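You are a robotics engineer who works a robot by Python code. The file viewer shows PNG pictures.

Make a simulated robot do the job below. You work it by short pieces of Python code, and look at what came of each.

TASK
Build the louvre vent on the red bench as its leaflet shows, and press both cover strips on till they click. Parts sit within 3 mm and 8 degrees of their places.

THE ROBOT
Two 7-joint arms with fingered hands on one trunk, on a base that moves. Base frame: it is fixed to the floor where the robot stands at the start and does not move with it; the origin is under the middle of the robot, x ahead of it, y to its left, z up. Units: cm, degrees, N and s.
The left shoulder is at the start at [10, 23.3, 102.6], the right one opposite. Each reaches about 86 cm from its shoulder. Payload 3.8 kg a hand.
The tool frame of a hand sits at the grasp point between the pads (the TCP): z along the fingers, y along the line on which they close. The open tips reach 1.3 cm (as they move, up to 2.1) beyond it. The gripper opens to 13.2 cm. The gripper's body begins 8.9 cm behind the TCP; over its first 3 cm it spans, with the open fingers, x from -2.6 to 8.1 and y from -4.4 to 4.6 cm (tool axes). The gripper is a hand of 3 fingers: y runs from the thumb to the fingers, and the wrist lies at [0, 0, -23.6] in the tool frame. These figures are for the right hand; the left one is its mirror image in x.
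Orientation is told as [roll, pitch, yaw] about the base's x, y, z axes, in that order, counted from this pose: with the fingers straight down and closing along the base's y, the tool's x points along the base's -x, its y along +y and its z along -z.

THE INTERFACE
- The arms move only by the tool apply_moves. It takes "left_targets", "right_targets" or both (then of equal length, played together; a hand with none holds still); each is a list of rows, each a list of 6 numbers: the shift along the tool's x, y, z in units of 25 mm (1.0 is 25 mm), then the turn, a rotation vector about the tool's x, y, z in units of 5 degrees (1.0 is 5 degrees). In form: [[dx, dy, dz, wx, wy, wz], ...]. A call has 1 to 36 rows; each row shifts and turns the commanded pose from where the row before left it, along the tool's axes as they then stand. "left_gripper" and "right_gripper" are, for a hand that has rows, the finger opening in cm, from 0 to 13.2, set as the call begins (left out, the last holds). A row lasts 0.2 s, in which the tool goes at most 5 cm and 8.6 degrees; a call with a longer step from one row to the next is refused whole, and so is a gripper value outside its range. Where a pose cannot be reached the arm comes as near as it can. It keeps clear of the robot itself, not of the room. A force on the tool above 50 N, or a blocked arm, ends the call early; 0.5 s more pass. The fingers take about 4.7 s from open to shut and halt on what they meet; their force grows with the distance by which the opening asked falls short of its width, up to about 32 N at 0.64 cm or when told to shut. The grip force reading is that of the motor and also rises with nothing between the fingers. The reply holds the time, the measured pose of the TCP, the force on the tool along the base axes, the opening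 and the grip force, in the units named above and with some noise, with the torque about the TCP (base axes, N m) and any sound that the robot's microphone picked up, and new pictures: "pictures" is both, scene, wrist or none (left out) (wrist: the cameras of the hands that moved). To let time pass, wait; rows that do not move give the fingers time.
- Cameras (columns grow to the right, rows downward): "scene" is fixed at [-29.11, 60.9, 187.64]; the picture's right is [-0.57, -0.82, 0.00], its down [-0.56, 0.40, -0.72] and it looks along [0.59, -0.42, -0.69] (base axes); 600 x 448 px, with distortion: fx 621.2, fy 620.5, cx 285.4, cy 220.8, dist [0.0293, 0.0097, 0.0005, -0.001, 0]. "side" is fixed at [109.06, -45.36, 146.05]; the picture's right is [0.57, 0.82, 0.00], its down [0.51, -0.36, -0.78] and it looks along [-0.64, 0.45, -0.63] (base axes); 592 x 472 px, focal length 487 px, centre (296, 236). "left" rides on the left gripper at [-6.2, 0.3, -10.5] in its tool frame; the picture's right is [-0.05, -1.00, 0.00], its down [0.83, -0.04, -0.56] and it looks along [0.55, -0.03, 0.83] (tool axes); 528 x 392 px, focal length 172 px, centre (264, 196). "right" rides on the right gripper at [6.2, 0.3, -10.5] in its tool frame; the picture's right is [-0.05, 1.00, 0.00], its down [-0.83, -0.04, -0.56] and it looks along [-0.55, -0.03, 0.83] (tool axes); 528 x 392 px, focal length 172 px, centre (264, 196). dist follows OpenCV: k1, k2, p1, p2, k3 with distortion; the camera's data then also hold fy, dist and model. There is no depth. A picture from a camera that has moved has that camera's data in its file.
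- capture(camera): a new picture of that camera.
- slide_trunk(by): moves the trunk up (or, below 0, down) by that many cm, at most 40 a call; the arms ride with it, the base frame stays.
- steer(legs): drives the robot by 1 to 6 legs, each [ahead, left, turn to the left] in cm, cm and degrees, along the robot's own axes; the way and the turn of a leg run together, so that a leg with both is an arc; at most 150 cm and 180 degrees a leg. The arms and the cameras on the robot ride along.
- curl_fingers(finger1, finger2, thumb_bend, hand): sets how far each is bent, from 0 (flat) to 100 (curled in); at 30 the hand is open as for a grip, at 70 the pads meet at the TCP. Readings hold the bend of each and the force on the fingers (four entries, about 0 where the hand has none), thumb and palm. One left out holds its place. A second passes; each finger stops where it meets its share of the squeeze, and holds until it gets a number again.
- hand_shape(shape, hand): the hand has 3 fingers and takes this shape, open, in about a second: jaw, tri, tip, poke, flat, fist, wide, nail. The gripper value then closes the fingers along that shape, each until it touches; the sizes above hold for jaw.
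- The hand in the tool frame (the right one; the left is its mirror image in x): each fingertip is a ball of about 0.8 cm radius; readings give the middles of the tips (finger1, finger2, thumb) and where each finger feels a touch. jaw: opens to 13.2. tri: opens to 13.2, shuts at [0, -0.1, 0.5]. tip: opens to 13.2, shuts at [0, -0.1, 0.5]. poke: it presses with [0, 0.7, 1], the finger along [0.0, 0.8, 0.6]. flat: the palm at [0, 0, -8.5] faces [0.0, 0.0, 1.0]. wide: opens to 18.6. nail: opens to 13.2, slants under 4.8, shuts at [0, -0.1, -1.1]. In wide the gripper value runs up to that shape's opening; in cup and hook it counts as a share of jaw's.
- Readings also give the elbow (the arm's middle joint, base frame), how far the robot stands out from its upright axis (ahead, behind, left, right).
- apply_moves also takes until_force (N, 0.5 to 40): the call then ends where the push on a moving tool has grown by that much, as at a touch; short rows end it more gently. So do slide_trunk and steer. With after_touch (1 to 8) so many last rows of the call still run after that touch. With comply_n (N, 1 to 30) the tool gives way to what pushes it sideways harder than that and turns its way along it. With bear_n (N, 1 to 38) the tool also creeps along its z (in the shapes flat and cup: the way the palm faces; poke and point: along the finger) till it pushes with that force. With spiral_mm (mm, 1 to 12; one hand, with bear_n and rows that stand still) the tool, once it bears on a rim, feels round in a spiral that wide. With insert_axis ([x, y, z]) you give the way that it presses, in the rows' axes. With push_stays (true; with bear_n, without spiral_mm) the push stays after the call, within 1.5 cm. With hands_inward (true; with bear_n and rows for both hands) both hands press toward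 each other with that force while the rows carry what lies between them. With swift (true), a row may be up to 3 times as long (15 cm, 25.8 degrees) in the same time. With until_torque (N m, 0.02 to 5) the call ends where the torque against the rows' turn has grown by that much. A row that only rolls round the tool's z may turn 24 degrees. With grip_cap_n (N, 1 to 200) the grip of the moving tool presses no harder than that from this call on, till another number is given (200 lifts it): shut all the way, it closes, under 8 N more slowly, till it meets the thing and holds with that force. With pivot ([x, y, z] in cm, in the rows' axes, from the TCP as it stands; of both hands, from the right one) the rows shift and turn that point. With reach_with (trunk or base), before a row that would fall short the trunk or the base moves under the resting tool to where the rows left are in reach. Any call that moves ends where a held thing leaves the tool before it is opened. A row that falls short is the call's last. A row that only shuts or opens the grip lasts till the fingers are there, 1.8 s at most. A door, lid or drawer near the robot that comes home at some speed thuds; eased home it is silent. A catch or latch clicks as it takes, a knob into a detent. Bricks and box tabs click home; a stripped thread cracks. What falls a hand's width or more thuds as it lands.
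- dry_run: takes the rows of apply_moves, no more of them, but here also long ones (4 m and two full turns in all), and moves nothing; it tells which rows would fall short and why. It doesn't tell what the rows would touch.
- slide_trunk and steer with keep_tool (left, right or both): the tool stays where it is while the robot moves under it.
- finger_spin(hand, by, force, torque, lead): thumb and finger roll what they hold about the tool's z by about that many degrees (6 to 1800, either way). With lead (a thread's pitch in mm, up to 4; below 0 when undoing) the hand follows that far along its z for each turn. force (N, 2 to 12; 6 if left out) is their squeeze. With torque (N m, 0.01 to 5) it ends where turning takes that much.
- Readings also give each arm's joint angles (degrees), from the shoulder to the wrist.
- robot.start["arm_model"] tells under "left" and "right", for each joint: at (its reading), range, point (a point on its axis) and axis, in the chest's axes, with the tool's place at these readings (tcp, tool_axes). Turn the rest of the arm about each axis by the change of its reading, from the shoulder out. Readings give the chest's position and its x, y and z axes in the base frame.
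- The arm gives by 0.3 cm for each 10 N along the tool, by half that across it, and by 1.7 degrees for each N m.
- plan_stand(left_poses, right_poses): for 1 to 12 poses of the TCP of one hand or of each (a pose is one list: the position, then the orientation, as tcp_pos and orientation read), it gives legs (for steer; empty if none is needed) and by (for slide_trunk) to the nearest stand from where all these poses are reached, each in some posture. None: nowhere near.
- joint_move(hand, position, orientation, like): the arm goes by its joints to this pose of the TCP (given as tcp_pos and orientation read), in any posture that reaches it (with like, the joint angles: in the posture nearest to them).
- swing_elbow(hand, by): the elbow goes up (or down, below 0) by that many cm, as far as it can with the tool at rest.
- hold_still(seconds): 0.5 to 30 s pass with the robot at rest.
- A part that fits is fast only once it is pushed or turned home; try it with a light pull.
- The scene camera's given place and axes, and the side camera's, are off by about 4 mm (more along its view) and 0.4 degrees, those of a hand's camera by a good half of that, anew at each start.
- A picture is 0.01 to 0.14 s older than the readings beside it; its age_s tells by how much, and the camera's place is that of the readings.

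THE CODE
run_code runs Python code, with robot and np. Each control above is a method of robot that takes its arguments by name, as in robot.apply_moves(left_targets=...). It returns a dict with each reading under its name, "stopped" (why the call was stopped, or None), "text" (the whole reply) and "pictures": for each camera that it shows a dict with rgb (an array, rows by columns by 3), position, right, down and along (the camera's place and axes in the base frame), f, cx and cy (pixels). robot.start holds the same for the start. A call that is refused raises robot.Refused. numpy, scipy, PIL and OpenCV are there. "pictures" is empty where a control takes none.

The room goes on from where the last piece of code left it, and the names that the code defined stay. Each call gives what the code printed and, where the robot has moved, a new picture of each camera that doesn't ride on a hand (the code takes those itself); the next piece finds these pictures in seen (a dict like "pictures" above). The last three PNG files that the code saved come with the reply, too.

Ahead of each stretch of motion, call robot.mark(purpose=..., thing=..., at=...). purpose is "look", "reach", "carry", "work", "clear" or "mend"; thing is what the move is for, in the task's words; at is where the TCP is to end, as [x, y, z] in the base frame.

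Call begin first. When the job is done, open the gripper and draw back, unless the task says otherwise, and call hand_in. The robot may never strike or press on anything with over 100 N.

Request:
begin()

```text
The code runs in /workdir/runs/start0.
time_s: 0.0
left_tcp_pos: [47.3, 8.95, 100.24]
left_orientation: [-0.1, 0.0, 0.0]
left_wrist_force: [-0.3, 0.2, -0.4]
left_ft_torque: [-0.03, 0.04, 0.02]
left_grip_width: 13.21
left_grip_force: 0.0
left_shape: jaw
left_bend: [30.0, 30.0, 30.0]
left_finger forces: [0.0, 0.0, 0.0, 0.0, 0.1, 0.0]
left_fingertips: [[-1.16, 7.41, 0.55], [1.23, 7.43, 0.53], [0.0, -7.53, 0.42]]
left_joint angles: [126.6, 53.4, -52.7, 97.5, -73.2, 115.2, -11.4]
left_elbow: [39.21, 34.4, 110.69]
right_tcp_pos: [33.15, -16.9, 107.94]
right_orientation: [0.0, 0.1, -0.1]
right_wrist_force: [-0.1, 0.4, 0.6]
right_ft_torque: [0.01, -0.01, -0.02]
right_grip_width: 13.19
right_grip_force: 0.0
right_shape: jaw
right_bend: [30.0, 30.0, 30.0]
right_finger forces: [0.0, 0.0, 0.0, 0.0, 0.0, 0.0]
right_fingertips: [[1.1, 7.4, 0.53], [-1.22, 7.36, 0.52], [0.08, -7.52, 0.43]]
right_joint angles: [140.4, 73.9, -50.4, 117.2, 134.9, -115.2, 0.7]
right_elbow: [31.52, -43.08, 117.0]
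trunk travel left (down, up): [-31.7, 16.4]
robot x, y, heading: [0.01, -0.08, -0.0]
stands out: [56.0, 28.5, 41.6, 50.2]
chest position: [5.24, 0.04, 101.81]
chest axes: [[0.8532, 0.0, -0.5215], [0.0, 1.0, 0.0], [0.5215, 0.0, 0.8532]]
at 0 s; pictures: scene, side
```

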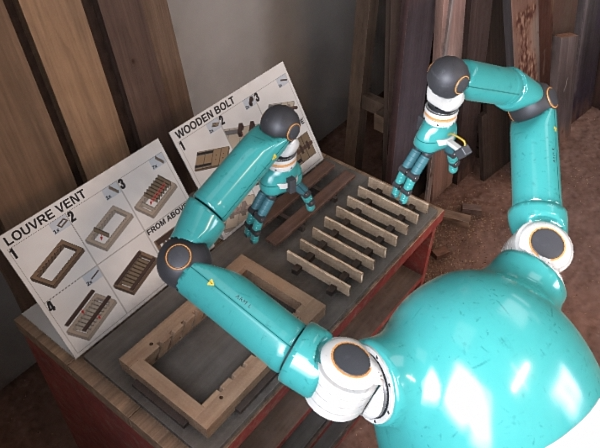

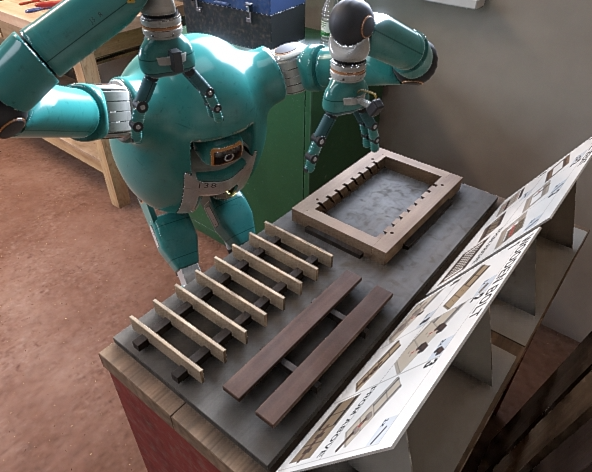

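```python
from PIL import Image
import cv2, os
print(os.getcwd())
P={}
for c in ['scene','side','left','right']:
    r=robot.capture(camera=c)
    P[c]=r['pictures'][c]
    print(c,{k:v for k,v in P[c].items() if k!='rgb'})
def save(p,name,box=None,s=1):
    im=Image.fromarray(p['rgb'] if isinstance(p,dict) else p)
    if box: im=im.crop(box)
    im=im.resize((int(im.width*s),int(im.height*s)),Image.LANCZOS)
    im.save(name)
save(P['scene'],'a.png',(0,130,230,370),5)
save(P['left'],'b.png',None,2)
save(P['right'],'c.png',None,2)
print(robot.start['arm_model'])
```

```text
/workdir/runs/start0
scene {'position': array([-29.11,  60.9 , 187.64]), 'right': array([-0.5738, -0.819 ,  0.    ]), 'down': array([-0.5642,  0.3953, -0.7249]), 'along': array([ 0.5937, -0.4159, -0.6889]), 'f': 621.2, 'cx': 285.4, 'cy': 220.8, 'fy': 620.5, 'dist': array([ 0.0293,  0.0097,  0.0005, -0.001 ,  0.    ]), 'model': 'radial', 'age_s': 0.081}
side {'position': array([109.06, -45.36, 146.05]), 'right': array([0.5746, 0.8185, 0.    ]), 'down': array([ 0.5131, -0.3602, -0.7791]), 'along': array([-0.6377,  0.4477, -0.6269]), 'f': 486.7, 'cx': 296.0, 'cy': 236.0, 'age_s': 0.113}
left {'position': array([ 53.46,   9.25, 110.64]), 'right': array([ 0.0518, -0.9986, -0.    ]), 'down': array([-0.8304, -0.0431,  0.5556]), 'along': array([-0.5548, -0.0287, -0.8315]), 'f': 171.6, 'cx': 264.0, 'cy': 196.0, 'age_s': 0.017}
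right {'position': array([ 26.97, -16.61, 118.51]), 'right': array([5.170e-02, 9.986e-01, 4.000e-04]), 'down': array([ 0.8307, -0.0432,  0.555 ]), 'along': array([ 0.5544, -0.0285, -0.8318]), 'f': 171.6, 'cx': 264.0, 'cy': 196.0, 'age_s': 0.03}
{'left': {'at': [126.64, 53.42, -52.65, 97.49, -73.2, 115.16, -11.36], 'range': [[-66.0, 170.0], [-23.0, 147.0], [-147.0, 147.0], [2.0, 144.0], [-164.0, 164.0], [-115.0, 115.0], [-172.0, 172.0]], 'point': [[2.0, 17.39, 0.0], [3.64, 23.33, 3.11], [9.9, 27.41, 9.25], [24.55, 34.46, 25.18], [25.79, 26.93, 31.59], [24.38, 8.98, 40.82], [27.25, 8.97, 36.13]], 'axis': [[0.0, -0.9553, -0.2955], [-0.5968, -0.2371, 0.7665], [-0.6472, -0.4224, -0.6346], [0.7622, -0.3422, -0.5495], [0.0696, 0.8872, -0.456], [0.8364, 0.1972, 0.5113], [-0.5216, 0.0003, 0.8532]], 'slides': [False, False, False, False, False, False, False], 'tcp': [36.71, 8.97, 20.66], 'tool_axes': [[-0.8532, -0.0003, -0.5216], [-0.0001, 1.0, -0.0004], [0.5216, -0.0003, -0.8532]]}, 'right': {'at': [140.41, 73.89, -50.44, 117.23, 134.89, -115.17, 0.73], 'range': [[-66.0, 170.0], [-23.0, 147.0], [-147.0, 147.0], [2.0, 144.0], [-164.0, 164.0], [-115.0, 115.0], [-172.0, 172.0]], 'point': [[2.0, -17.39, 0.0], [3.3, -23.22, 3.45], [6.68, -29.74, 9.75], [14.34, -42.95, 26.63], [12.95, -35.2, 32.74], [8.27, -16.89, 39.97], [11.14, -16.88, 35.28]], 'axis': [[0.0, -0.9553, 0.2955], [0.7706, -0.1883, -0.6088], [0.3499, -0.6734, 0.6512], [-0.9333, -0.3101, 0.1808], [-0.2314, 0.9048, 0.3575], [0.8532, 0.0121, 0.5215], [0.5215, 0.0005, -0.8533]], 'slides': [False, False, False, False, False, False, False], 'tcp': [20.6, -16.88, 19.81], 'tool_axes': [[-0.8533, 0.0006, -0.5215], [0.0003, 1.0, 0.0007], [0.5215, 0.0005, -0.8533]]}}
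at 0 s; pictures: a.png, b.png, c.png
```

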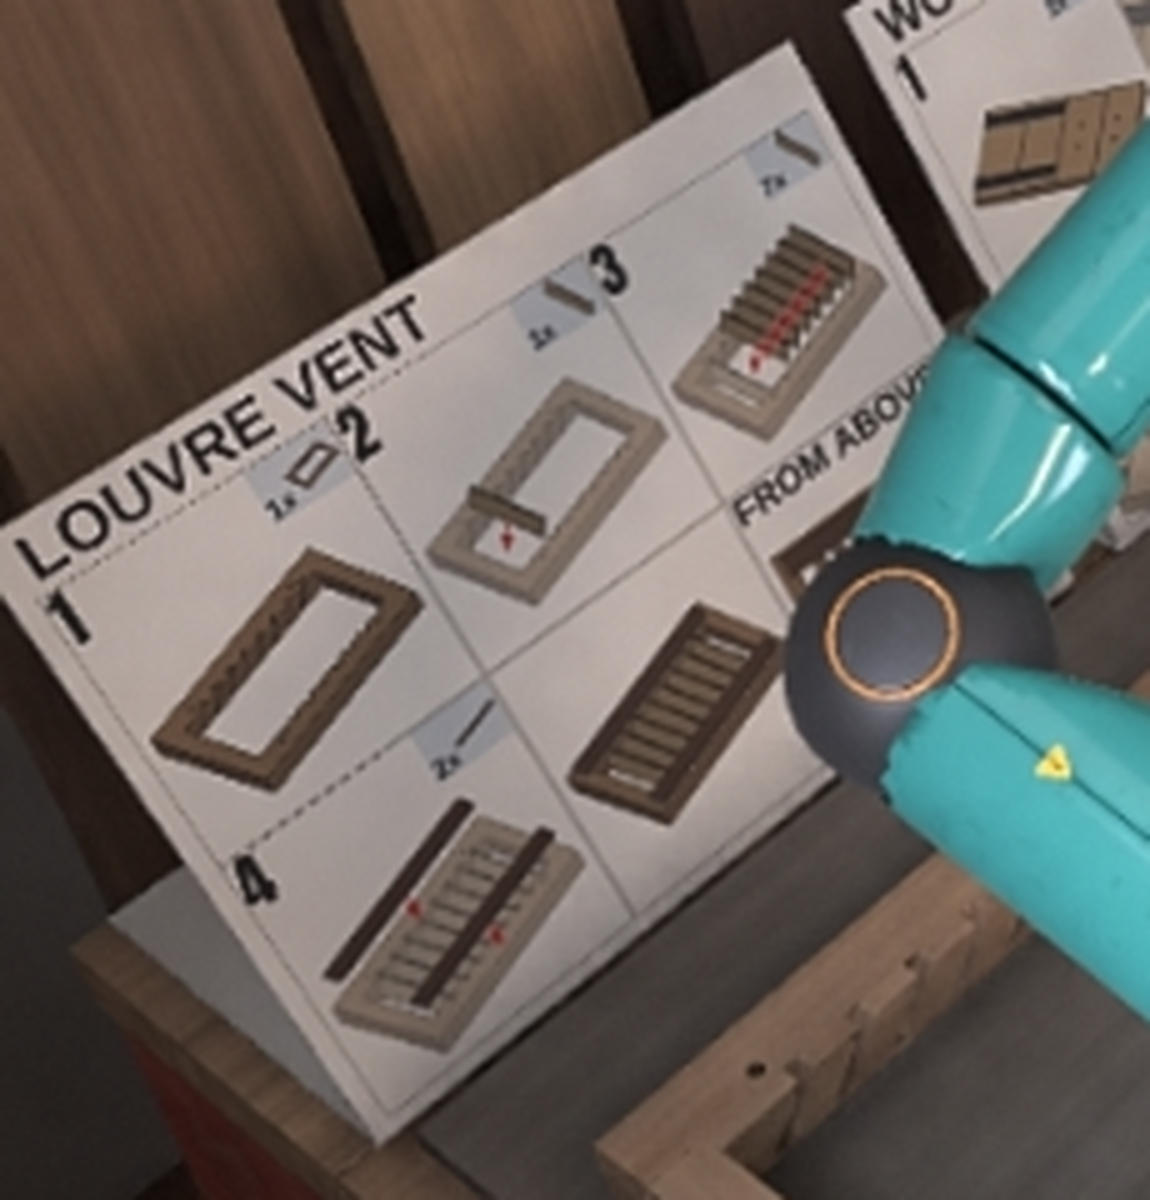

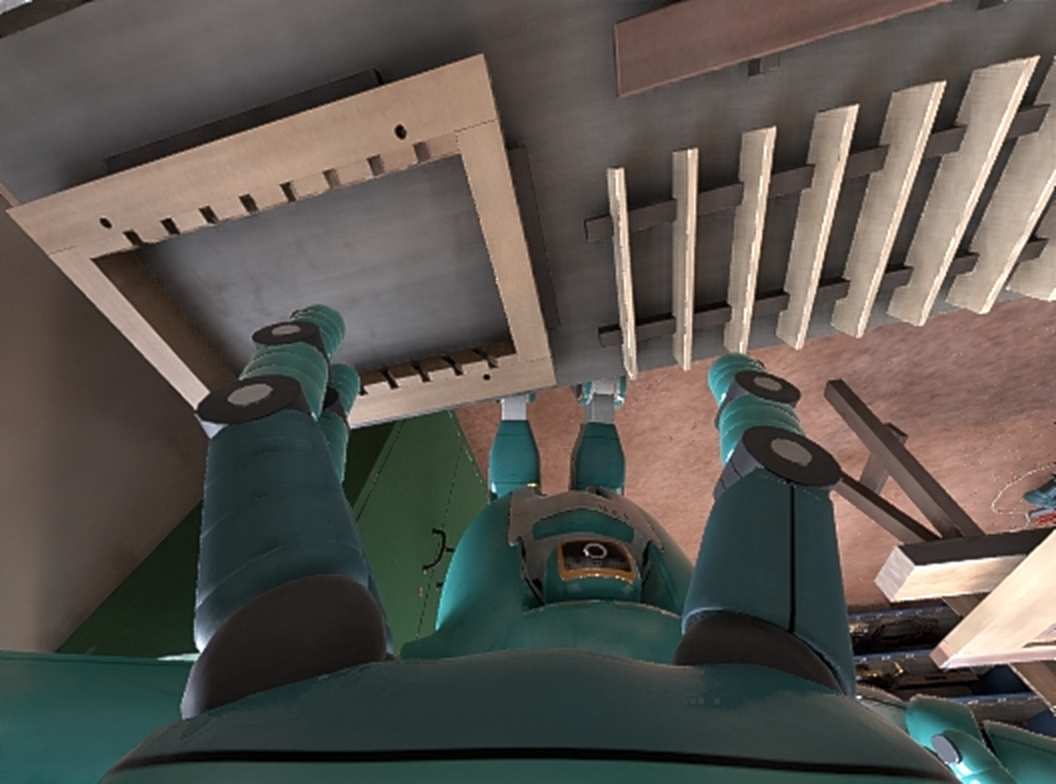

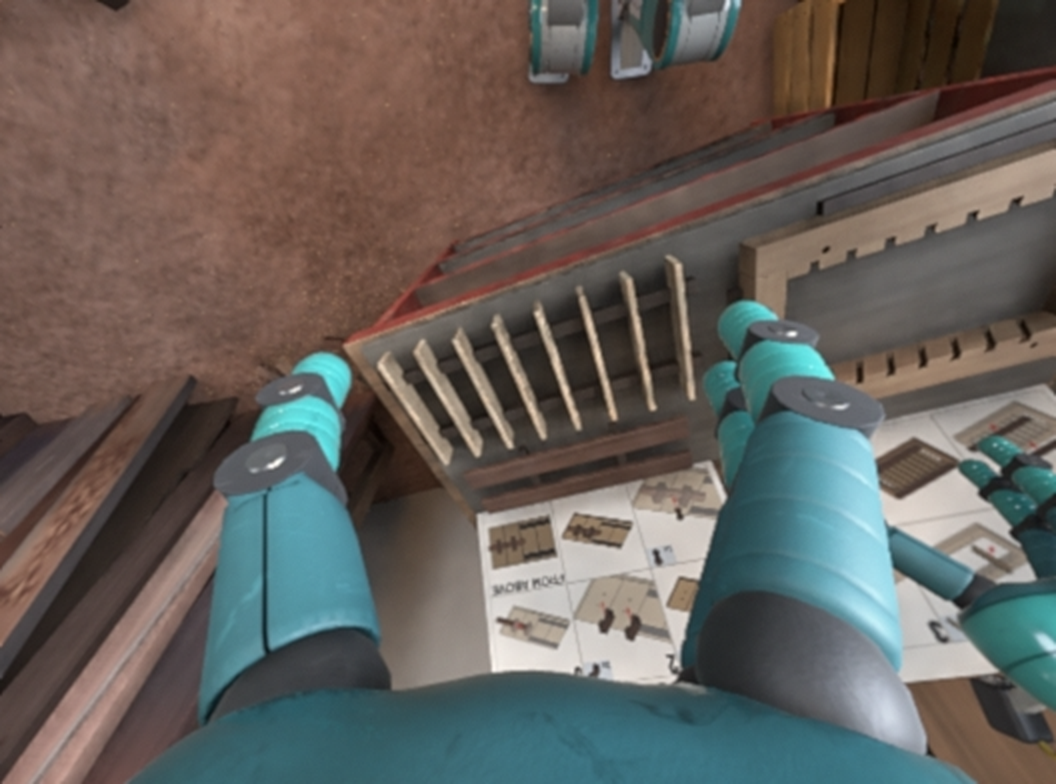

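```python
def cap(c,n=8):
    ims=[];pos=[]
    for i in range(n):
        p=robot.capture(camera=c)['pictures'][c]
        ims.append(p['rgb'].astype(np.float32)); pos.append([p[k] for k in ['position','right','down','along']])
    p=dict(p); p['rgbf']=np.mean(ims,0); p['rgb']=np.clip(p['rgbf']+.5,0,255).astype(np.uint8)
    m=np.mean(pos,0)
    for i,k in enumerate(['position','right','down','along']): p[k]=m[i]
    return p
P0={c:cap(c,12) for c in ['scene','side','left','right']}
def zoom(p,name,box,s,gamma=1.0,grid=True,marks=None):
    a=p['rgbf'] if 'rgbf' in p else p['rgb'].astype(np.float32)
    a=255*(a/255)**gamma
    x0,y0,x1,y1=box
    im=cv2.resize(a[y0:y1,x0:x1],None,fx=s,fy=s,interpolation=cv2.INTER_CUBIC)
    im=np.ascontiguousarray(np.clip(im,0,255).astype(np.uint8))
    if grid:
        st=10 if s>=5 else 20
        for x in range((x0+st-1)//st*st,x1,st):
            X=int((x-x0+.5)*s); cv2.line(im,(X,0),(X,8),(255,255,0),1); cv2.putText(im,str(x),(X-12,20),0,.38,(255,255,0),1)
        for y in range((y0+st-1)//st*st,y1,st):
            Y=int((y-y0+.5)*s); cv2.line(im,(0,Y),(8,Y),(255,255,0),1); cv2.putText(im,str(y),(10,Y+4),0,.38,(255,255,0),1)
    if marks is not None:
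        for m in marks:
            m=np.array(m)
            q=((m-[x0,y0]+.5)*s-.5)
            if q.ndim==1: cv2.circle(im,tuple(np.round(q*16).astype(int)),40,(255,0,0),-1,cv2.LINE_AA,4)
            else: cv2.polylines(im,[np.round(q*16).astype(np.int32)],False,(0,255,0),1,cv2.LINE_AA,4)
    Image.fromarray(im).save(name)
zoom(P0['side'],'a.png',(280,135,480,285),6,.8)
zoom(P0['scene'],'b.png',(105,240,335,448),5,.7)
zoom(P0['left'],'c.png',(0,15,290,225),4,.8)
```

```text
at 0 s; pictures: a.png, b.png, c.png
```

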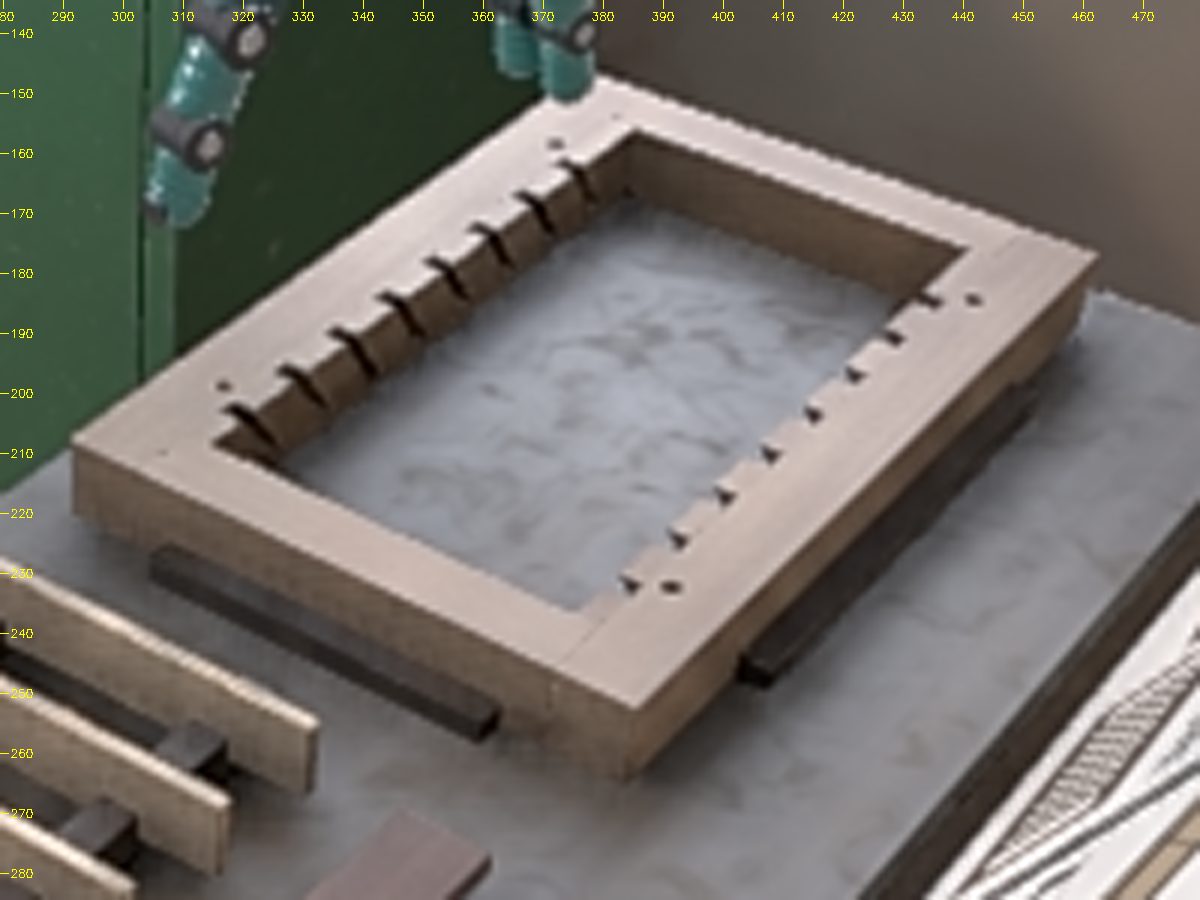

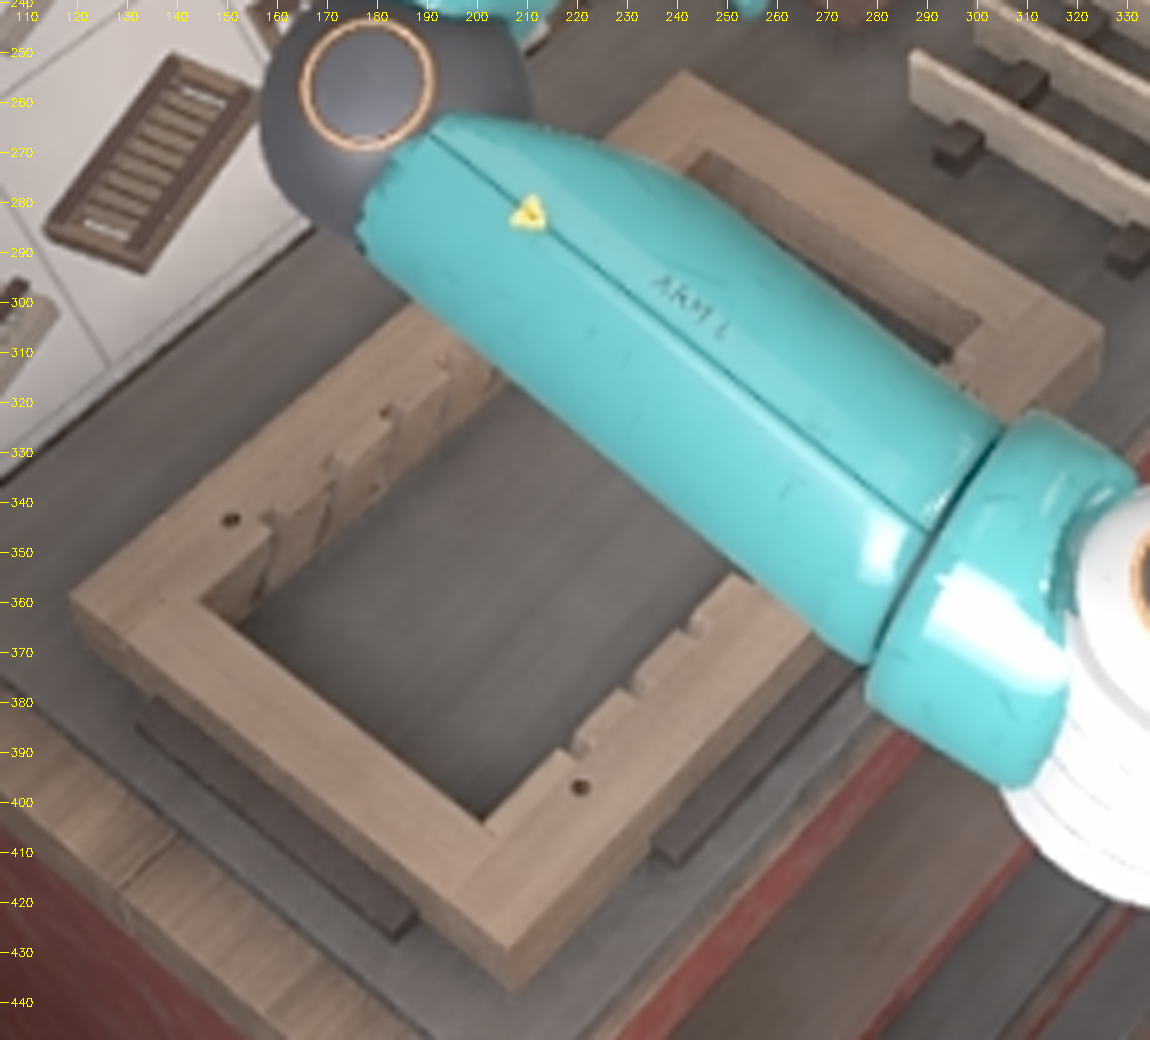

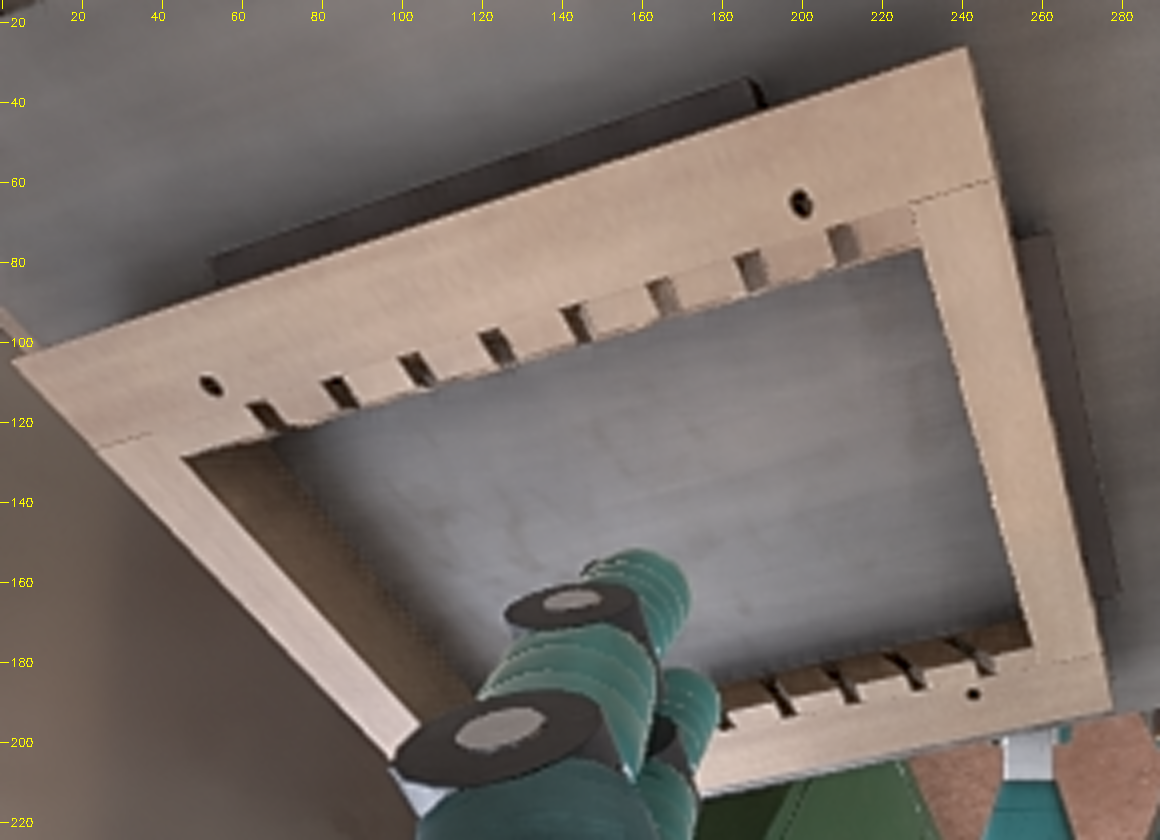

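```python
zoom(P0['side'],'a.png',(115,210,405,440),4,.8)
zoom(P0['scene'],'b.png',(270,150,440,310),7,.7)
zoom(P0['left'],'c.png',(280,0,528,200),5,.8)
```

```text
at 0 s; pictures: a.png, b.png, c.png
```

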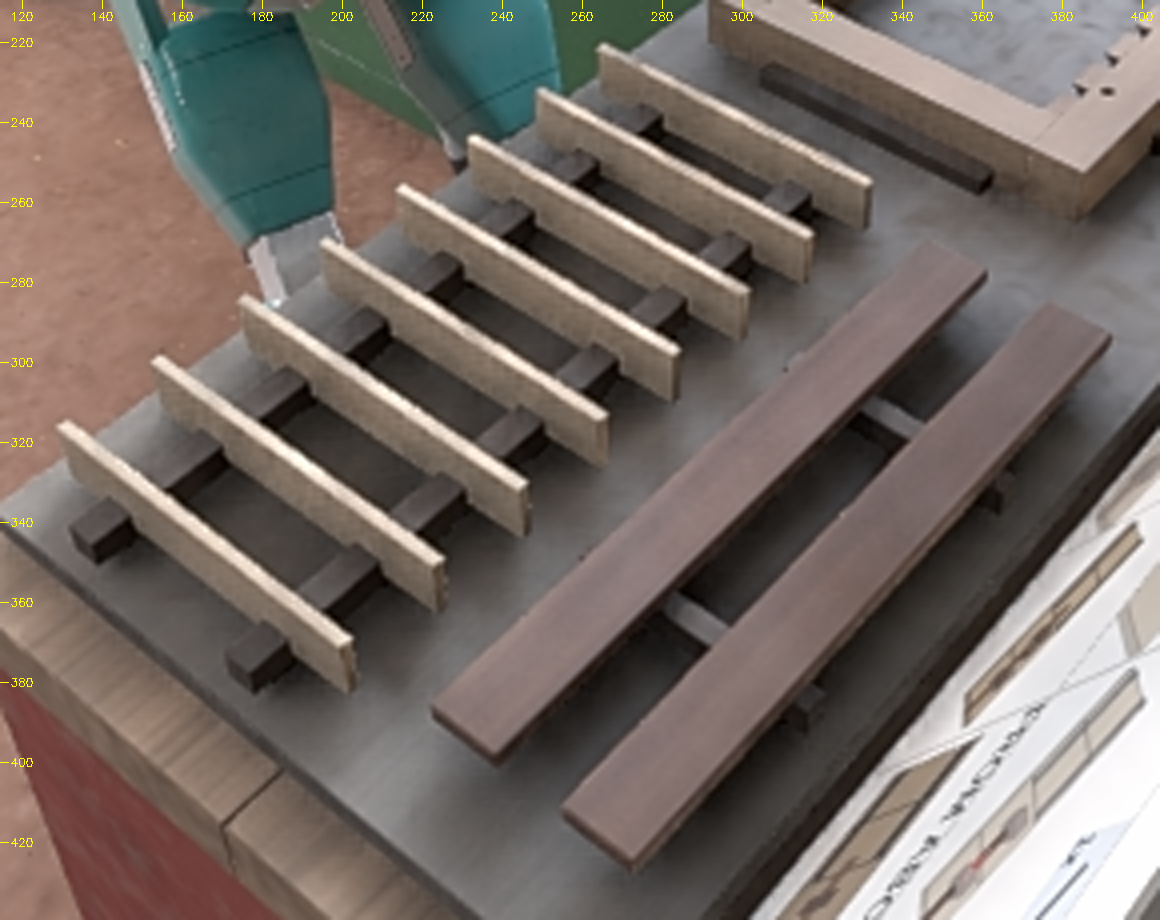

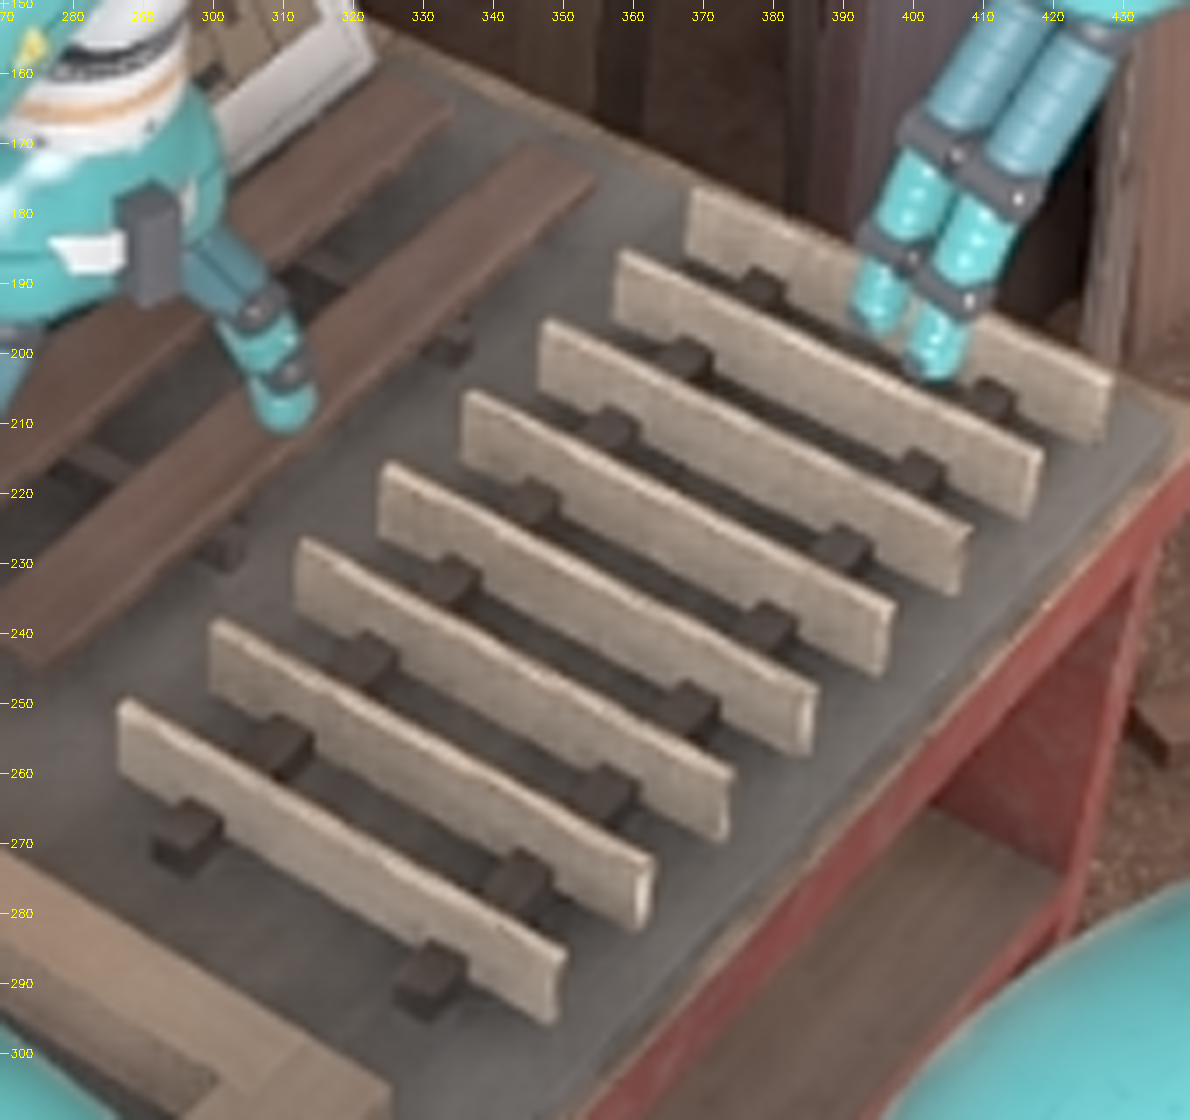

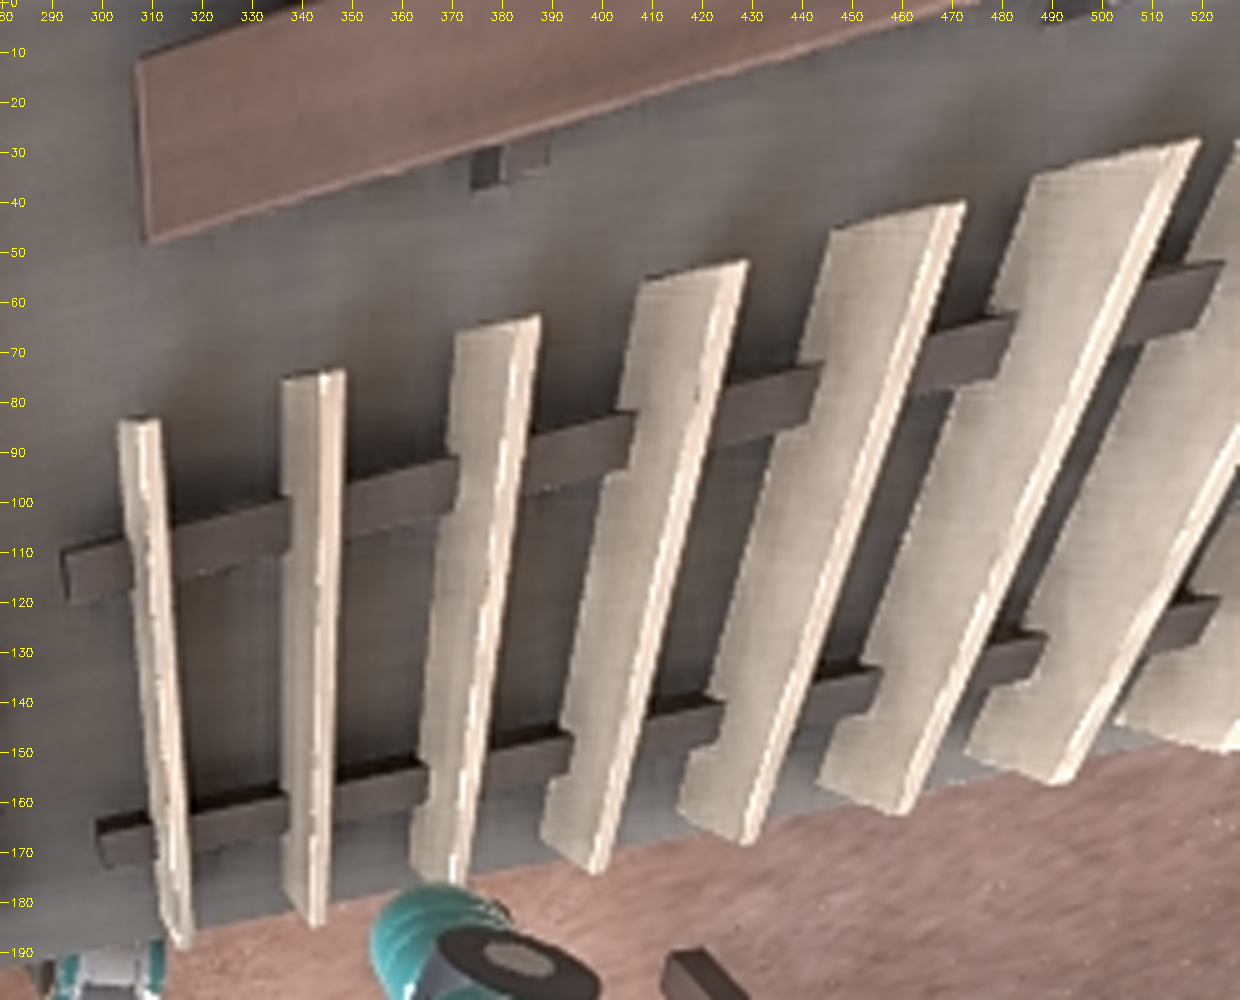

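```python
zoom(P0['right'],'a.png',(360,60,528,260),6,.8)
zoom(P0['right'],'b.png',(170,110,380,270),6,.8)
zoom(P0['side'],'c.png',(420,130,592,300),6,1)
```

```text
at 0 s; pictures: a.png, b.png, c.png
```

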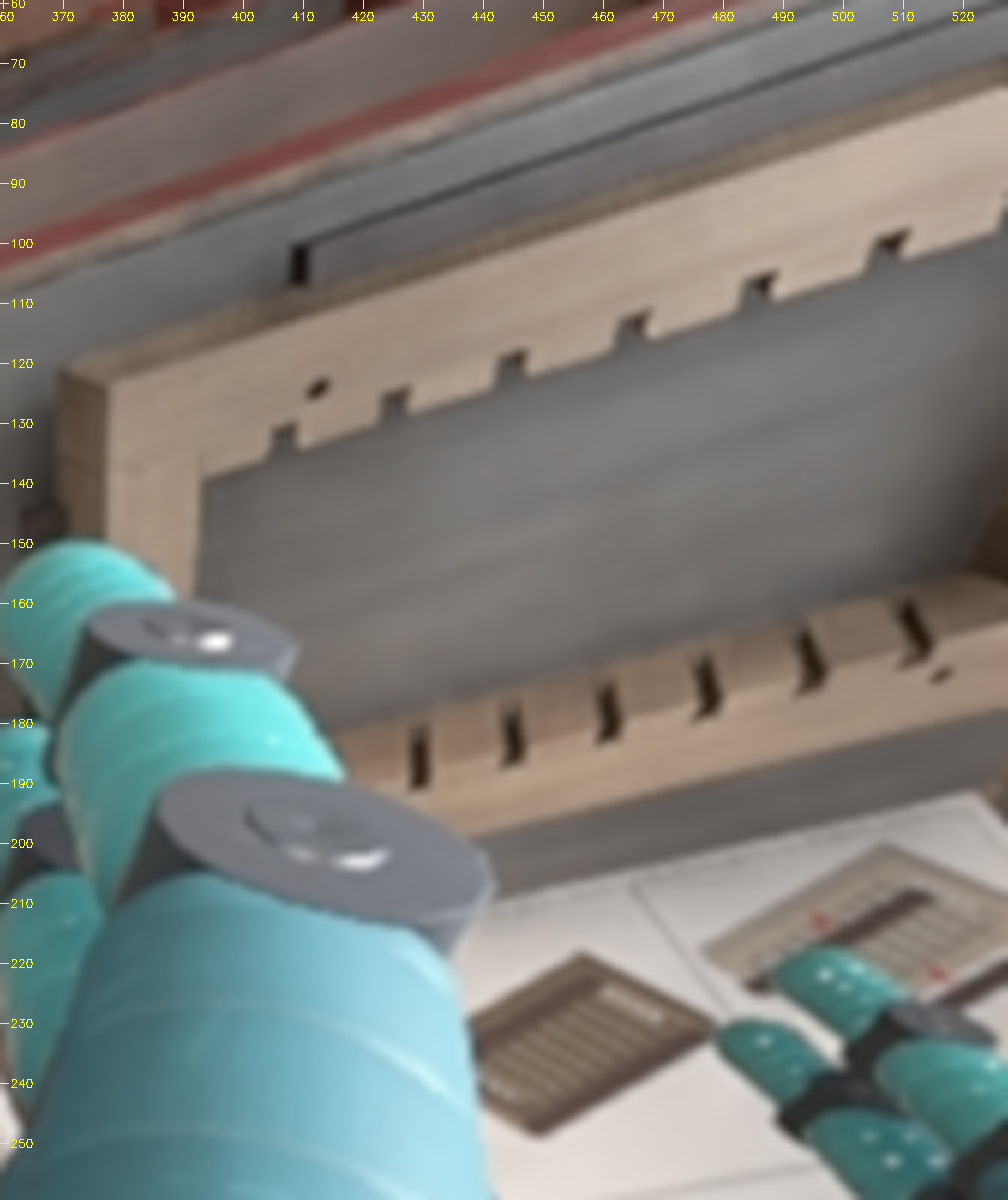

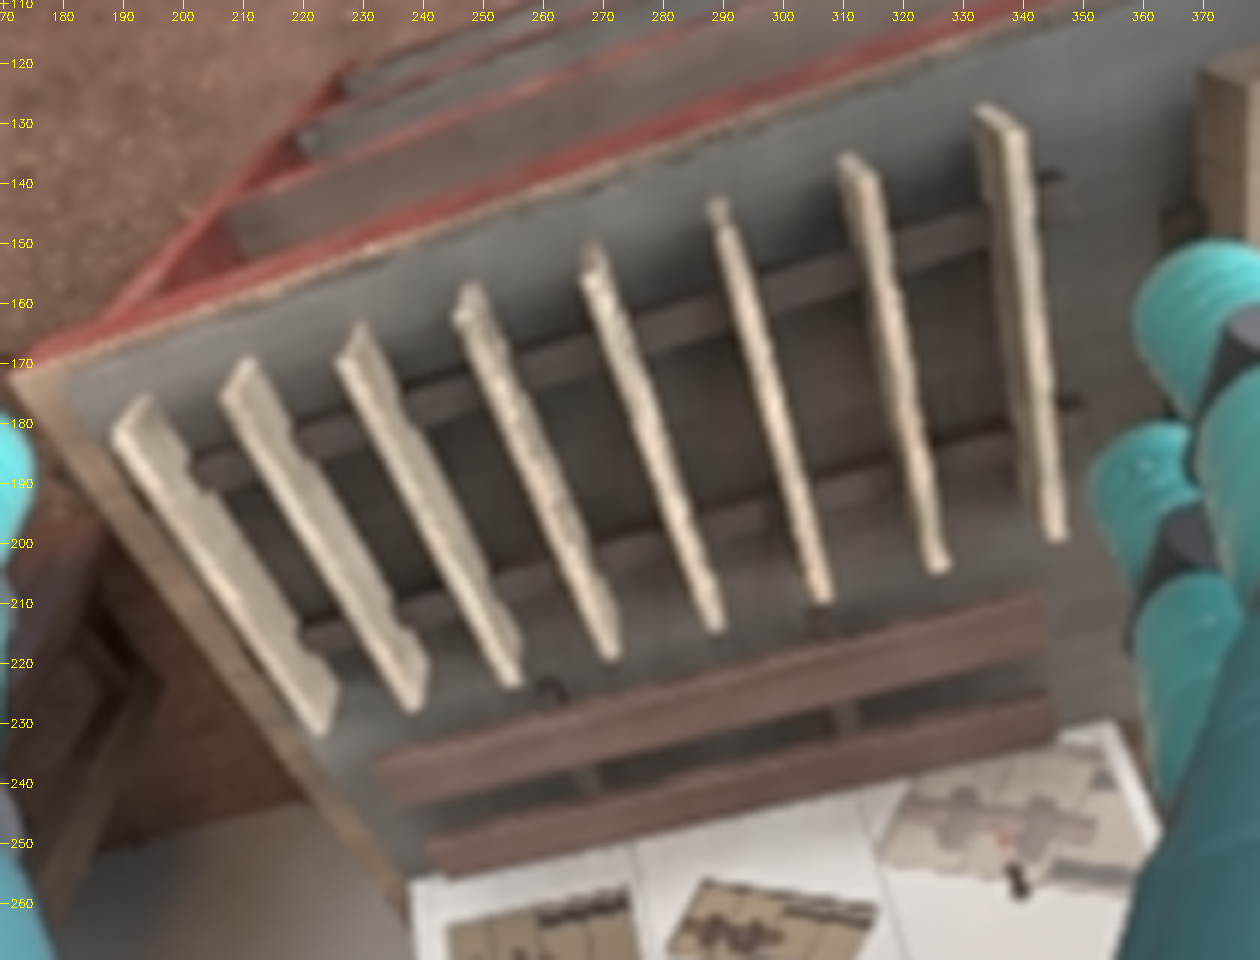

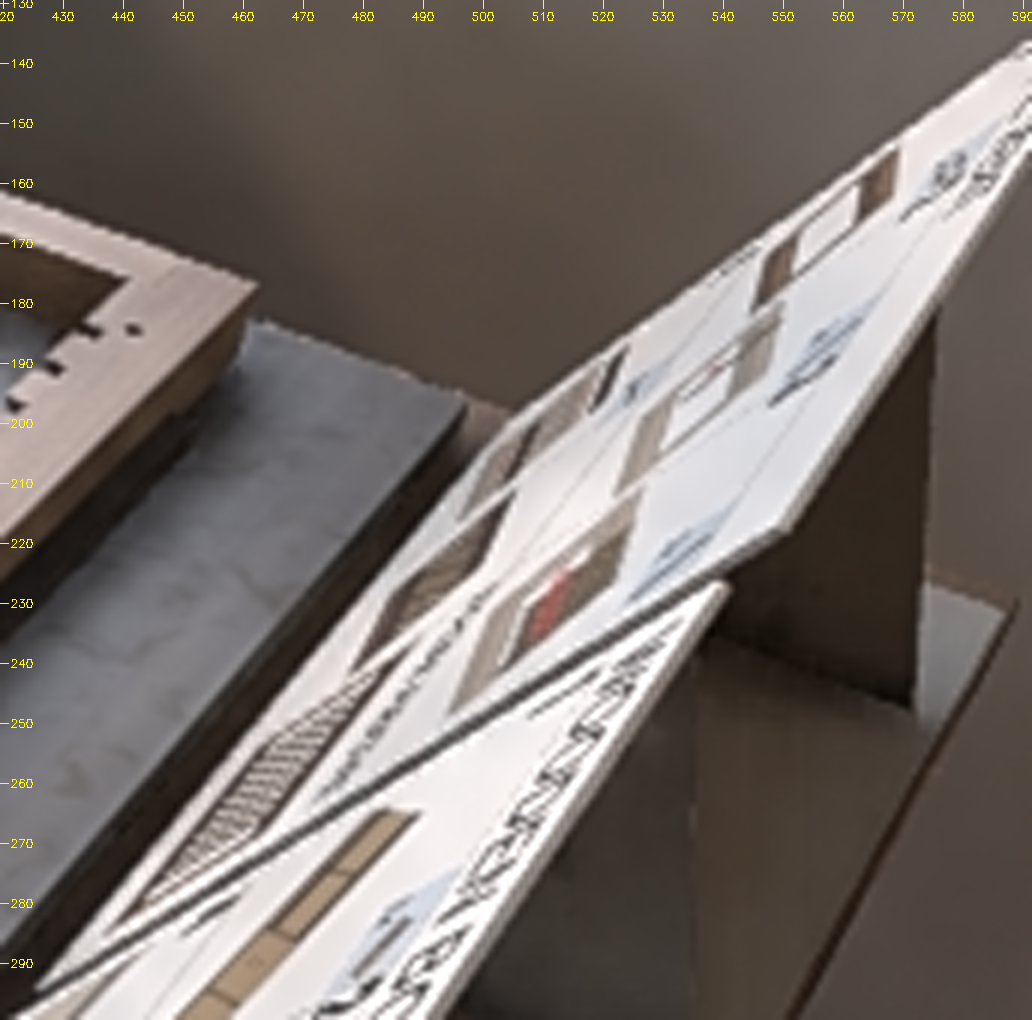

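```python
from scipy.spatial.transform import Rotation as Rot
from scipy.optimize import least_squares
def camR(p):
    R=np.array([p['right'],p['down'],p['along']]).T
    u,s,vt=np.linalg.svd(R); return u@vt
def adj(p,d):
    q=dict(p); R=camR(p)
    q['position']=np.array(p['position'])+R@d[:3]
    R2=R@Rot.from_rotvec(np.radians(d[3:6])).as_matrix()
    q['right'],q['down'],q['along']=R2.T
    return q
def proj(p,X):
    X=np.asarray(X,float)
    R=np.array([p['right'],p['down'],p['along']])
    c=(X-p['position'])@R.T
    x=c[...,0]/c[...,2]; y=c[...,1]/c[...,2]
    if 'dist' in p:
        k1,k2,p1,p2,k3=p['dist']; r2=x*x+y*y; g=1+k1*r2+k2*r2**2+k3*r2**3
        x,y=x*g+2*p1*x*y+p2*(r2+2*x*x), y*g+p1*(r2+2*y*y)+2*p2*x*y
    return np.stack([p['f']*x+p['cx']-.5,p.get('fy',p['f'])*y+p['cy']-.5],-1)
def ray(p,uv):
    x=(uv[0]+.5-p['cx'])/p['f']; y=(uv[1]+.5-p['cy'])/p.get('fy',p['f'])
    if 'dist' in p:
        x,y=cv2.undistortPoints(np.array([[[x,y]]],float),np.eye(3),np.array(p['dist']))[0,0]
    d=x*p['right']+y*p['down']+p['along']; return d/np.linalg.norm(d)
def onz(p,uv,z):
    d=ray(p,uv); return p['position']+d*(z-p['position'][2])/d[2]
def tri(obs):
    A=np.zeros((3,3));b=np.zeros(3)
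    for p,uv in obs:
        d=ray(p,uv);M=np.eye(3)-np.outer(d,d);A+=M;b+=M@p['position']
    X=np.linalg.solve(A,b)
    r=least_squares(lambda X:np.concatenate([proj(p,X)-uv for p,uv in obs]),X)
    return r.x,np.round(r.fun,1)
def uz(pt,x0,y0,s): return np.array([(pt[0]+.5)/s+x0-.5,(pt[1]+.5)/s+y0-.5])
OBS={}
def add(cam,box,d):
    for k,v in d.items(): OBS.setdefault(k,{})[cam]=uz(v,*box)
add('side',(280,135,6),dict(A=(71,439),B=(636,708),C=(1099,255),a=(212,443),b=(578,612),c=(970,248),d=(637,128),ha=(224,386),hb=(671,587),hc=(974,299),hd=(556,144)))
add('scene',(105,240,5),dict(A=(1104,328),B=(684,70),C=(69,596),D=(511,950),a=(982,316),b=(707,150),c=(200,602),d=(485,824),hc=(231,520),hd=(580,787)))
add('left',(0,15,4),dict(A=(1112,709),B=(966,46),C=(11,362),a=(1032,646),b=(921,248),c=(181,458),ha=(973,694),hb=(801,203),hc=(211,385)))
add('right',(360,60,6),dict(A=(108,383),a=(201,481),ha=(318,389),hc=(940,675)))
# slat top ends: n = near robot, f = far; 0 is next to the frame
def addl(cam,box,pre,L):
    add(cam,box,{f'{pre}{i}':v for i,v in enumerate(L) if v})
addl('side',(115,210,4),'n',[(603,46),(540,90),(473,138),(401,187),(326,241),(245,299),(157,359),(63,426)])
addl('side',(115,210,4),'f',[(868,181),(810,233),(746,290),(677,351),(604,415),(525,485),(440,561),(347,641)])
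addl('scene',(270,150,7),'f',[(123,702),(215,620),(303,539),(388,464),(468,392),(546,321),(623,252),(696,188)])
addl('scene',(270,150,7),'n',[(563,953),(650,860),(732,771),(815,688),(892,605),(968,528),(1040,453),(1110,380)])
addl('left',(280,0,5),'f',[(148,419),(333,371),(529,317),(737,261),(954,203),(1188,141)])
addl('left',(280,0,5),'n',[(183,946),(318,924),None,(598,872),(748,842),(903,812),(1065,781)])
addl('right',(170,110,6),'n',[(1016,131),(865,176),(724,218),(591,263),(464,312),(345,358),(229,397),(121,435)])
addl('right',(170,110,6),'f',[(1057,540),(939,571),(823,602),(715,631),(610,659),(512,686),(414,711),(320,734)])
add('side',(115,210,4),dict(s0nl=(926,239),s0fl=(988,272),s0nr=(431,710),s0fr=(497,755),s1nl=(1050,302),s1fl=(1112,337),s1nr=(562,810),s1fr=(632,860)))
add('left',(280,0,5),dict(s0nl=(146,243),s0fl=(136,62)))
add('scene',(270,150,7),dict(s0nr=(597,176),s0fr=(530,141),s1nr=(452,108),s1fr=(390,76)))
add('right',(170,110,6),dict(s0nl=(1042,592),s0fl=(1049,646),s0nr=(371,765),s0fr=(399,808),s1nl=(1052,691),s1fl=(1057,736),s1nr=(423,845),s1fr=(447,882)))
for k,o in OBS.items():
    if len(o)>1:
        X,r=tri([(P0[c],uv) for c,uv in o.items()]); print(k,X.round(2),list(o),r)
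```

```text
A [35.16  5.5  82.07] ['side', 'scene', 'left', 'right'] [ 0.4 -0.5 -1.1  0.3 -0.   1.  -1.3  0. ]
B [58.79 12.15 81.97] ['side', 'scene', 'left'] [ 0.3 -0.1 -1.5 -0.2  0.7  0.4]
C [48.5  47.5  82.12] ['side', 'scene', 'left'] [-0.5 -1.1 -2.  -1.1  1.  -0.1]
a [38.57  9.57 82.28] ['side', 'scene', 'left', 'right'] [ 0.4 -0.8 -1.2  0.4  0.   1.  -1.5  0.2]
b [53.72 13.87 81.98] ['side', 'scene', 'left'] [-0.8 -0.2 -0.7  0.1  0.1 -0.2]
c [45.26 43.42 82.15] ['side', 'scene', 'left'] [-0.3 -0.7 -2.3 -1.1  1.2  0.3]
d [29.97 38.81 81.93] ['side', 'scene'] [-1.3  0.1 -0.9 -0.2]
ha [35.69 12.5  82.08] ['side', 'left', 'right'] [ 1.  -0.7 -0.7  0.9 -1.5 -0.1]
hb [54.72 17.78 81.94] ['side', 'left'] [ 0.7 -0.1  0.3  0.2]
hc [47.82 40.79 82.28] ['side', 'scene', 'left', 'right'] [-0.2 -1.8 -2.2 -0.2 -0.3  2.  -2.6  0.8]
hd [29.13 35.06 82.  ] ['side', 'scene'] [-0.6  0.  -0.4 -0.1]
n0 [36.27 -2.05 82.2 ] ['side', 'scene', 'left', 'right'] [ 0.8 -0.4 -1.7  0.7  0.5  1.4 -1.7 -0. ]
n1 [37.61 -6.92 82.2 ] ['side', 'scene', 'left', 'right'] [ 0.5 -0.3 -1.2  0.8  0.2  1.  -1.3  0.4]
n2 [ 38.89 -11.74  82.23] ['side', 'scene', 'right'] [ 0.2 -0.8 -0.4  1.1 -1.1  0.7]
n3 [ 40.33 -16.56  82.14] ['side', 'scene', 'left', 'right'] [ 0.6  0.  -0.7  0.8  0.   0.8 -1.3  0.7]
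n4 [ 41.84 -21.37  82.17] ['side', 'scene', 'left', 'right'] [ 0.7  0.1 -0.9  0.6  0.2  0.7 -1.2  0.1]
n5 [ 43.28 -26.18  82.15] ['side', 'scene', 'left', 'right'] [ 0.9  0.1 -1.1  0.2  0.3  0.4 -1.4 -0.7]
n6 [ 44.66 -31.01  82.16] ['side', 'scene', 'left', 'right'] [ 1.2  0.4 -0.8  0.1  0.4  0.6 -1.4 -0.9]
n7 [ 46.08 -35.88  82.21] ['side', 'scene', 'right'] [ 1.3  0.1 -0.7 -0.3 -2.1 -0.8]
f0 [53.39  2.83 82.25] ['side', 'scene', 'left', 'right'] [ 1.3 -0.4 -1.3 -0.2  0.4  0.9 -1.7 -0.3]
f1 [54.76 -1.93 82.25] ['side', 'scene', 'left', 'right'] [ 0.8 -0.3 -1.4 -0.1  0.4  0.7 -1.5 -0.4]
f2 [56.18 -6.76 82.21] ['side', 'scene', 'left', 'right'] [ 0.8 -0.1 -1.4  0.1  0.6  0.6 -1.1 -0.7]
f3 [ 57.57 -11.58  82.18] ['side', 'scene', 'left', 'right'] [ 0.9 -0.1 -1.4 -0.   0.5  0.6 -1.2 -0.9]
f4 [ 58.94 -16.35  82.15] ['side', 'scene', 'left', 'right'] [ 0.9  0.1 -1.1 -0.1  0.5  0.6 -1.  -1.1]
f5 [ 60.33 -21.16  82.15] ['side', 'scene', 'left', 'right'] [ 1.  -0.  -1.  -0.1  0.4  0.4 -1.4 -1.3]
f6 [ 61.73 -26.06  82.24] ['side', 'scene', 'right'] [ 0.5 -0.3 -0.8 -0.4 -1.5 -1. ]
f7 [ 63.06 -30.87  82.2 ] ['side', 'scene', 'right'] [ 0.6 -0.1 -0.5 -0.5 -1.4 -1. ]
s0nl [57.31  3.45 81.01] ['side', 'left', 'right'] [ 1.4 -0.6  0.   0.4 -1.7 -0. ]
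s0fl [60.66  4.39 80.94] ['side', 'left', 'right'] [ 0.8 -0.8 -0.3  0.1 -2.  -0.1]
s0nr [ 66.83 -29.32  80.89] ['side', 'scene', 'right'] [ 0.8 -0.2 -0.3 -0.2 -1.9 -0.8]
s0fr [ 70.01 -28.3   81.  ] ['side', 'scene', 'right'] [ 0.4 -0.3 -1.1 -0.3 -1.9 -0.9]
s1nl [63.76  5.55 80.68] ['side', 'right'] [ 0.5 -0.5 -1.  -0.4]
s1fl [67.05  6.48 80.54] ['side', 'right'] [ 0.6 -0.6 -1.2 -0.5]
s1nr [ 73.33 -27.41  80.87] ['side', 'scene', 'right'] [ 0.8 -0.2 -0.1 -0.2 -1.7 -0.8]
s1fr [ 76.46 -26.44  80.93] ['side', 'scene', 'right'] [ 0.3 -0.3 -0.9 -0.3 -1.8 -0.9]
at 0 s; pictures: none, as the robot has not moved
```

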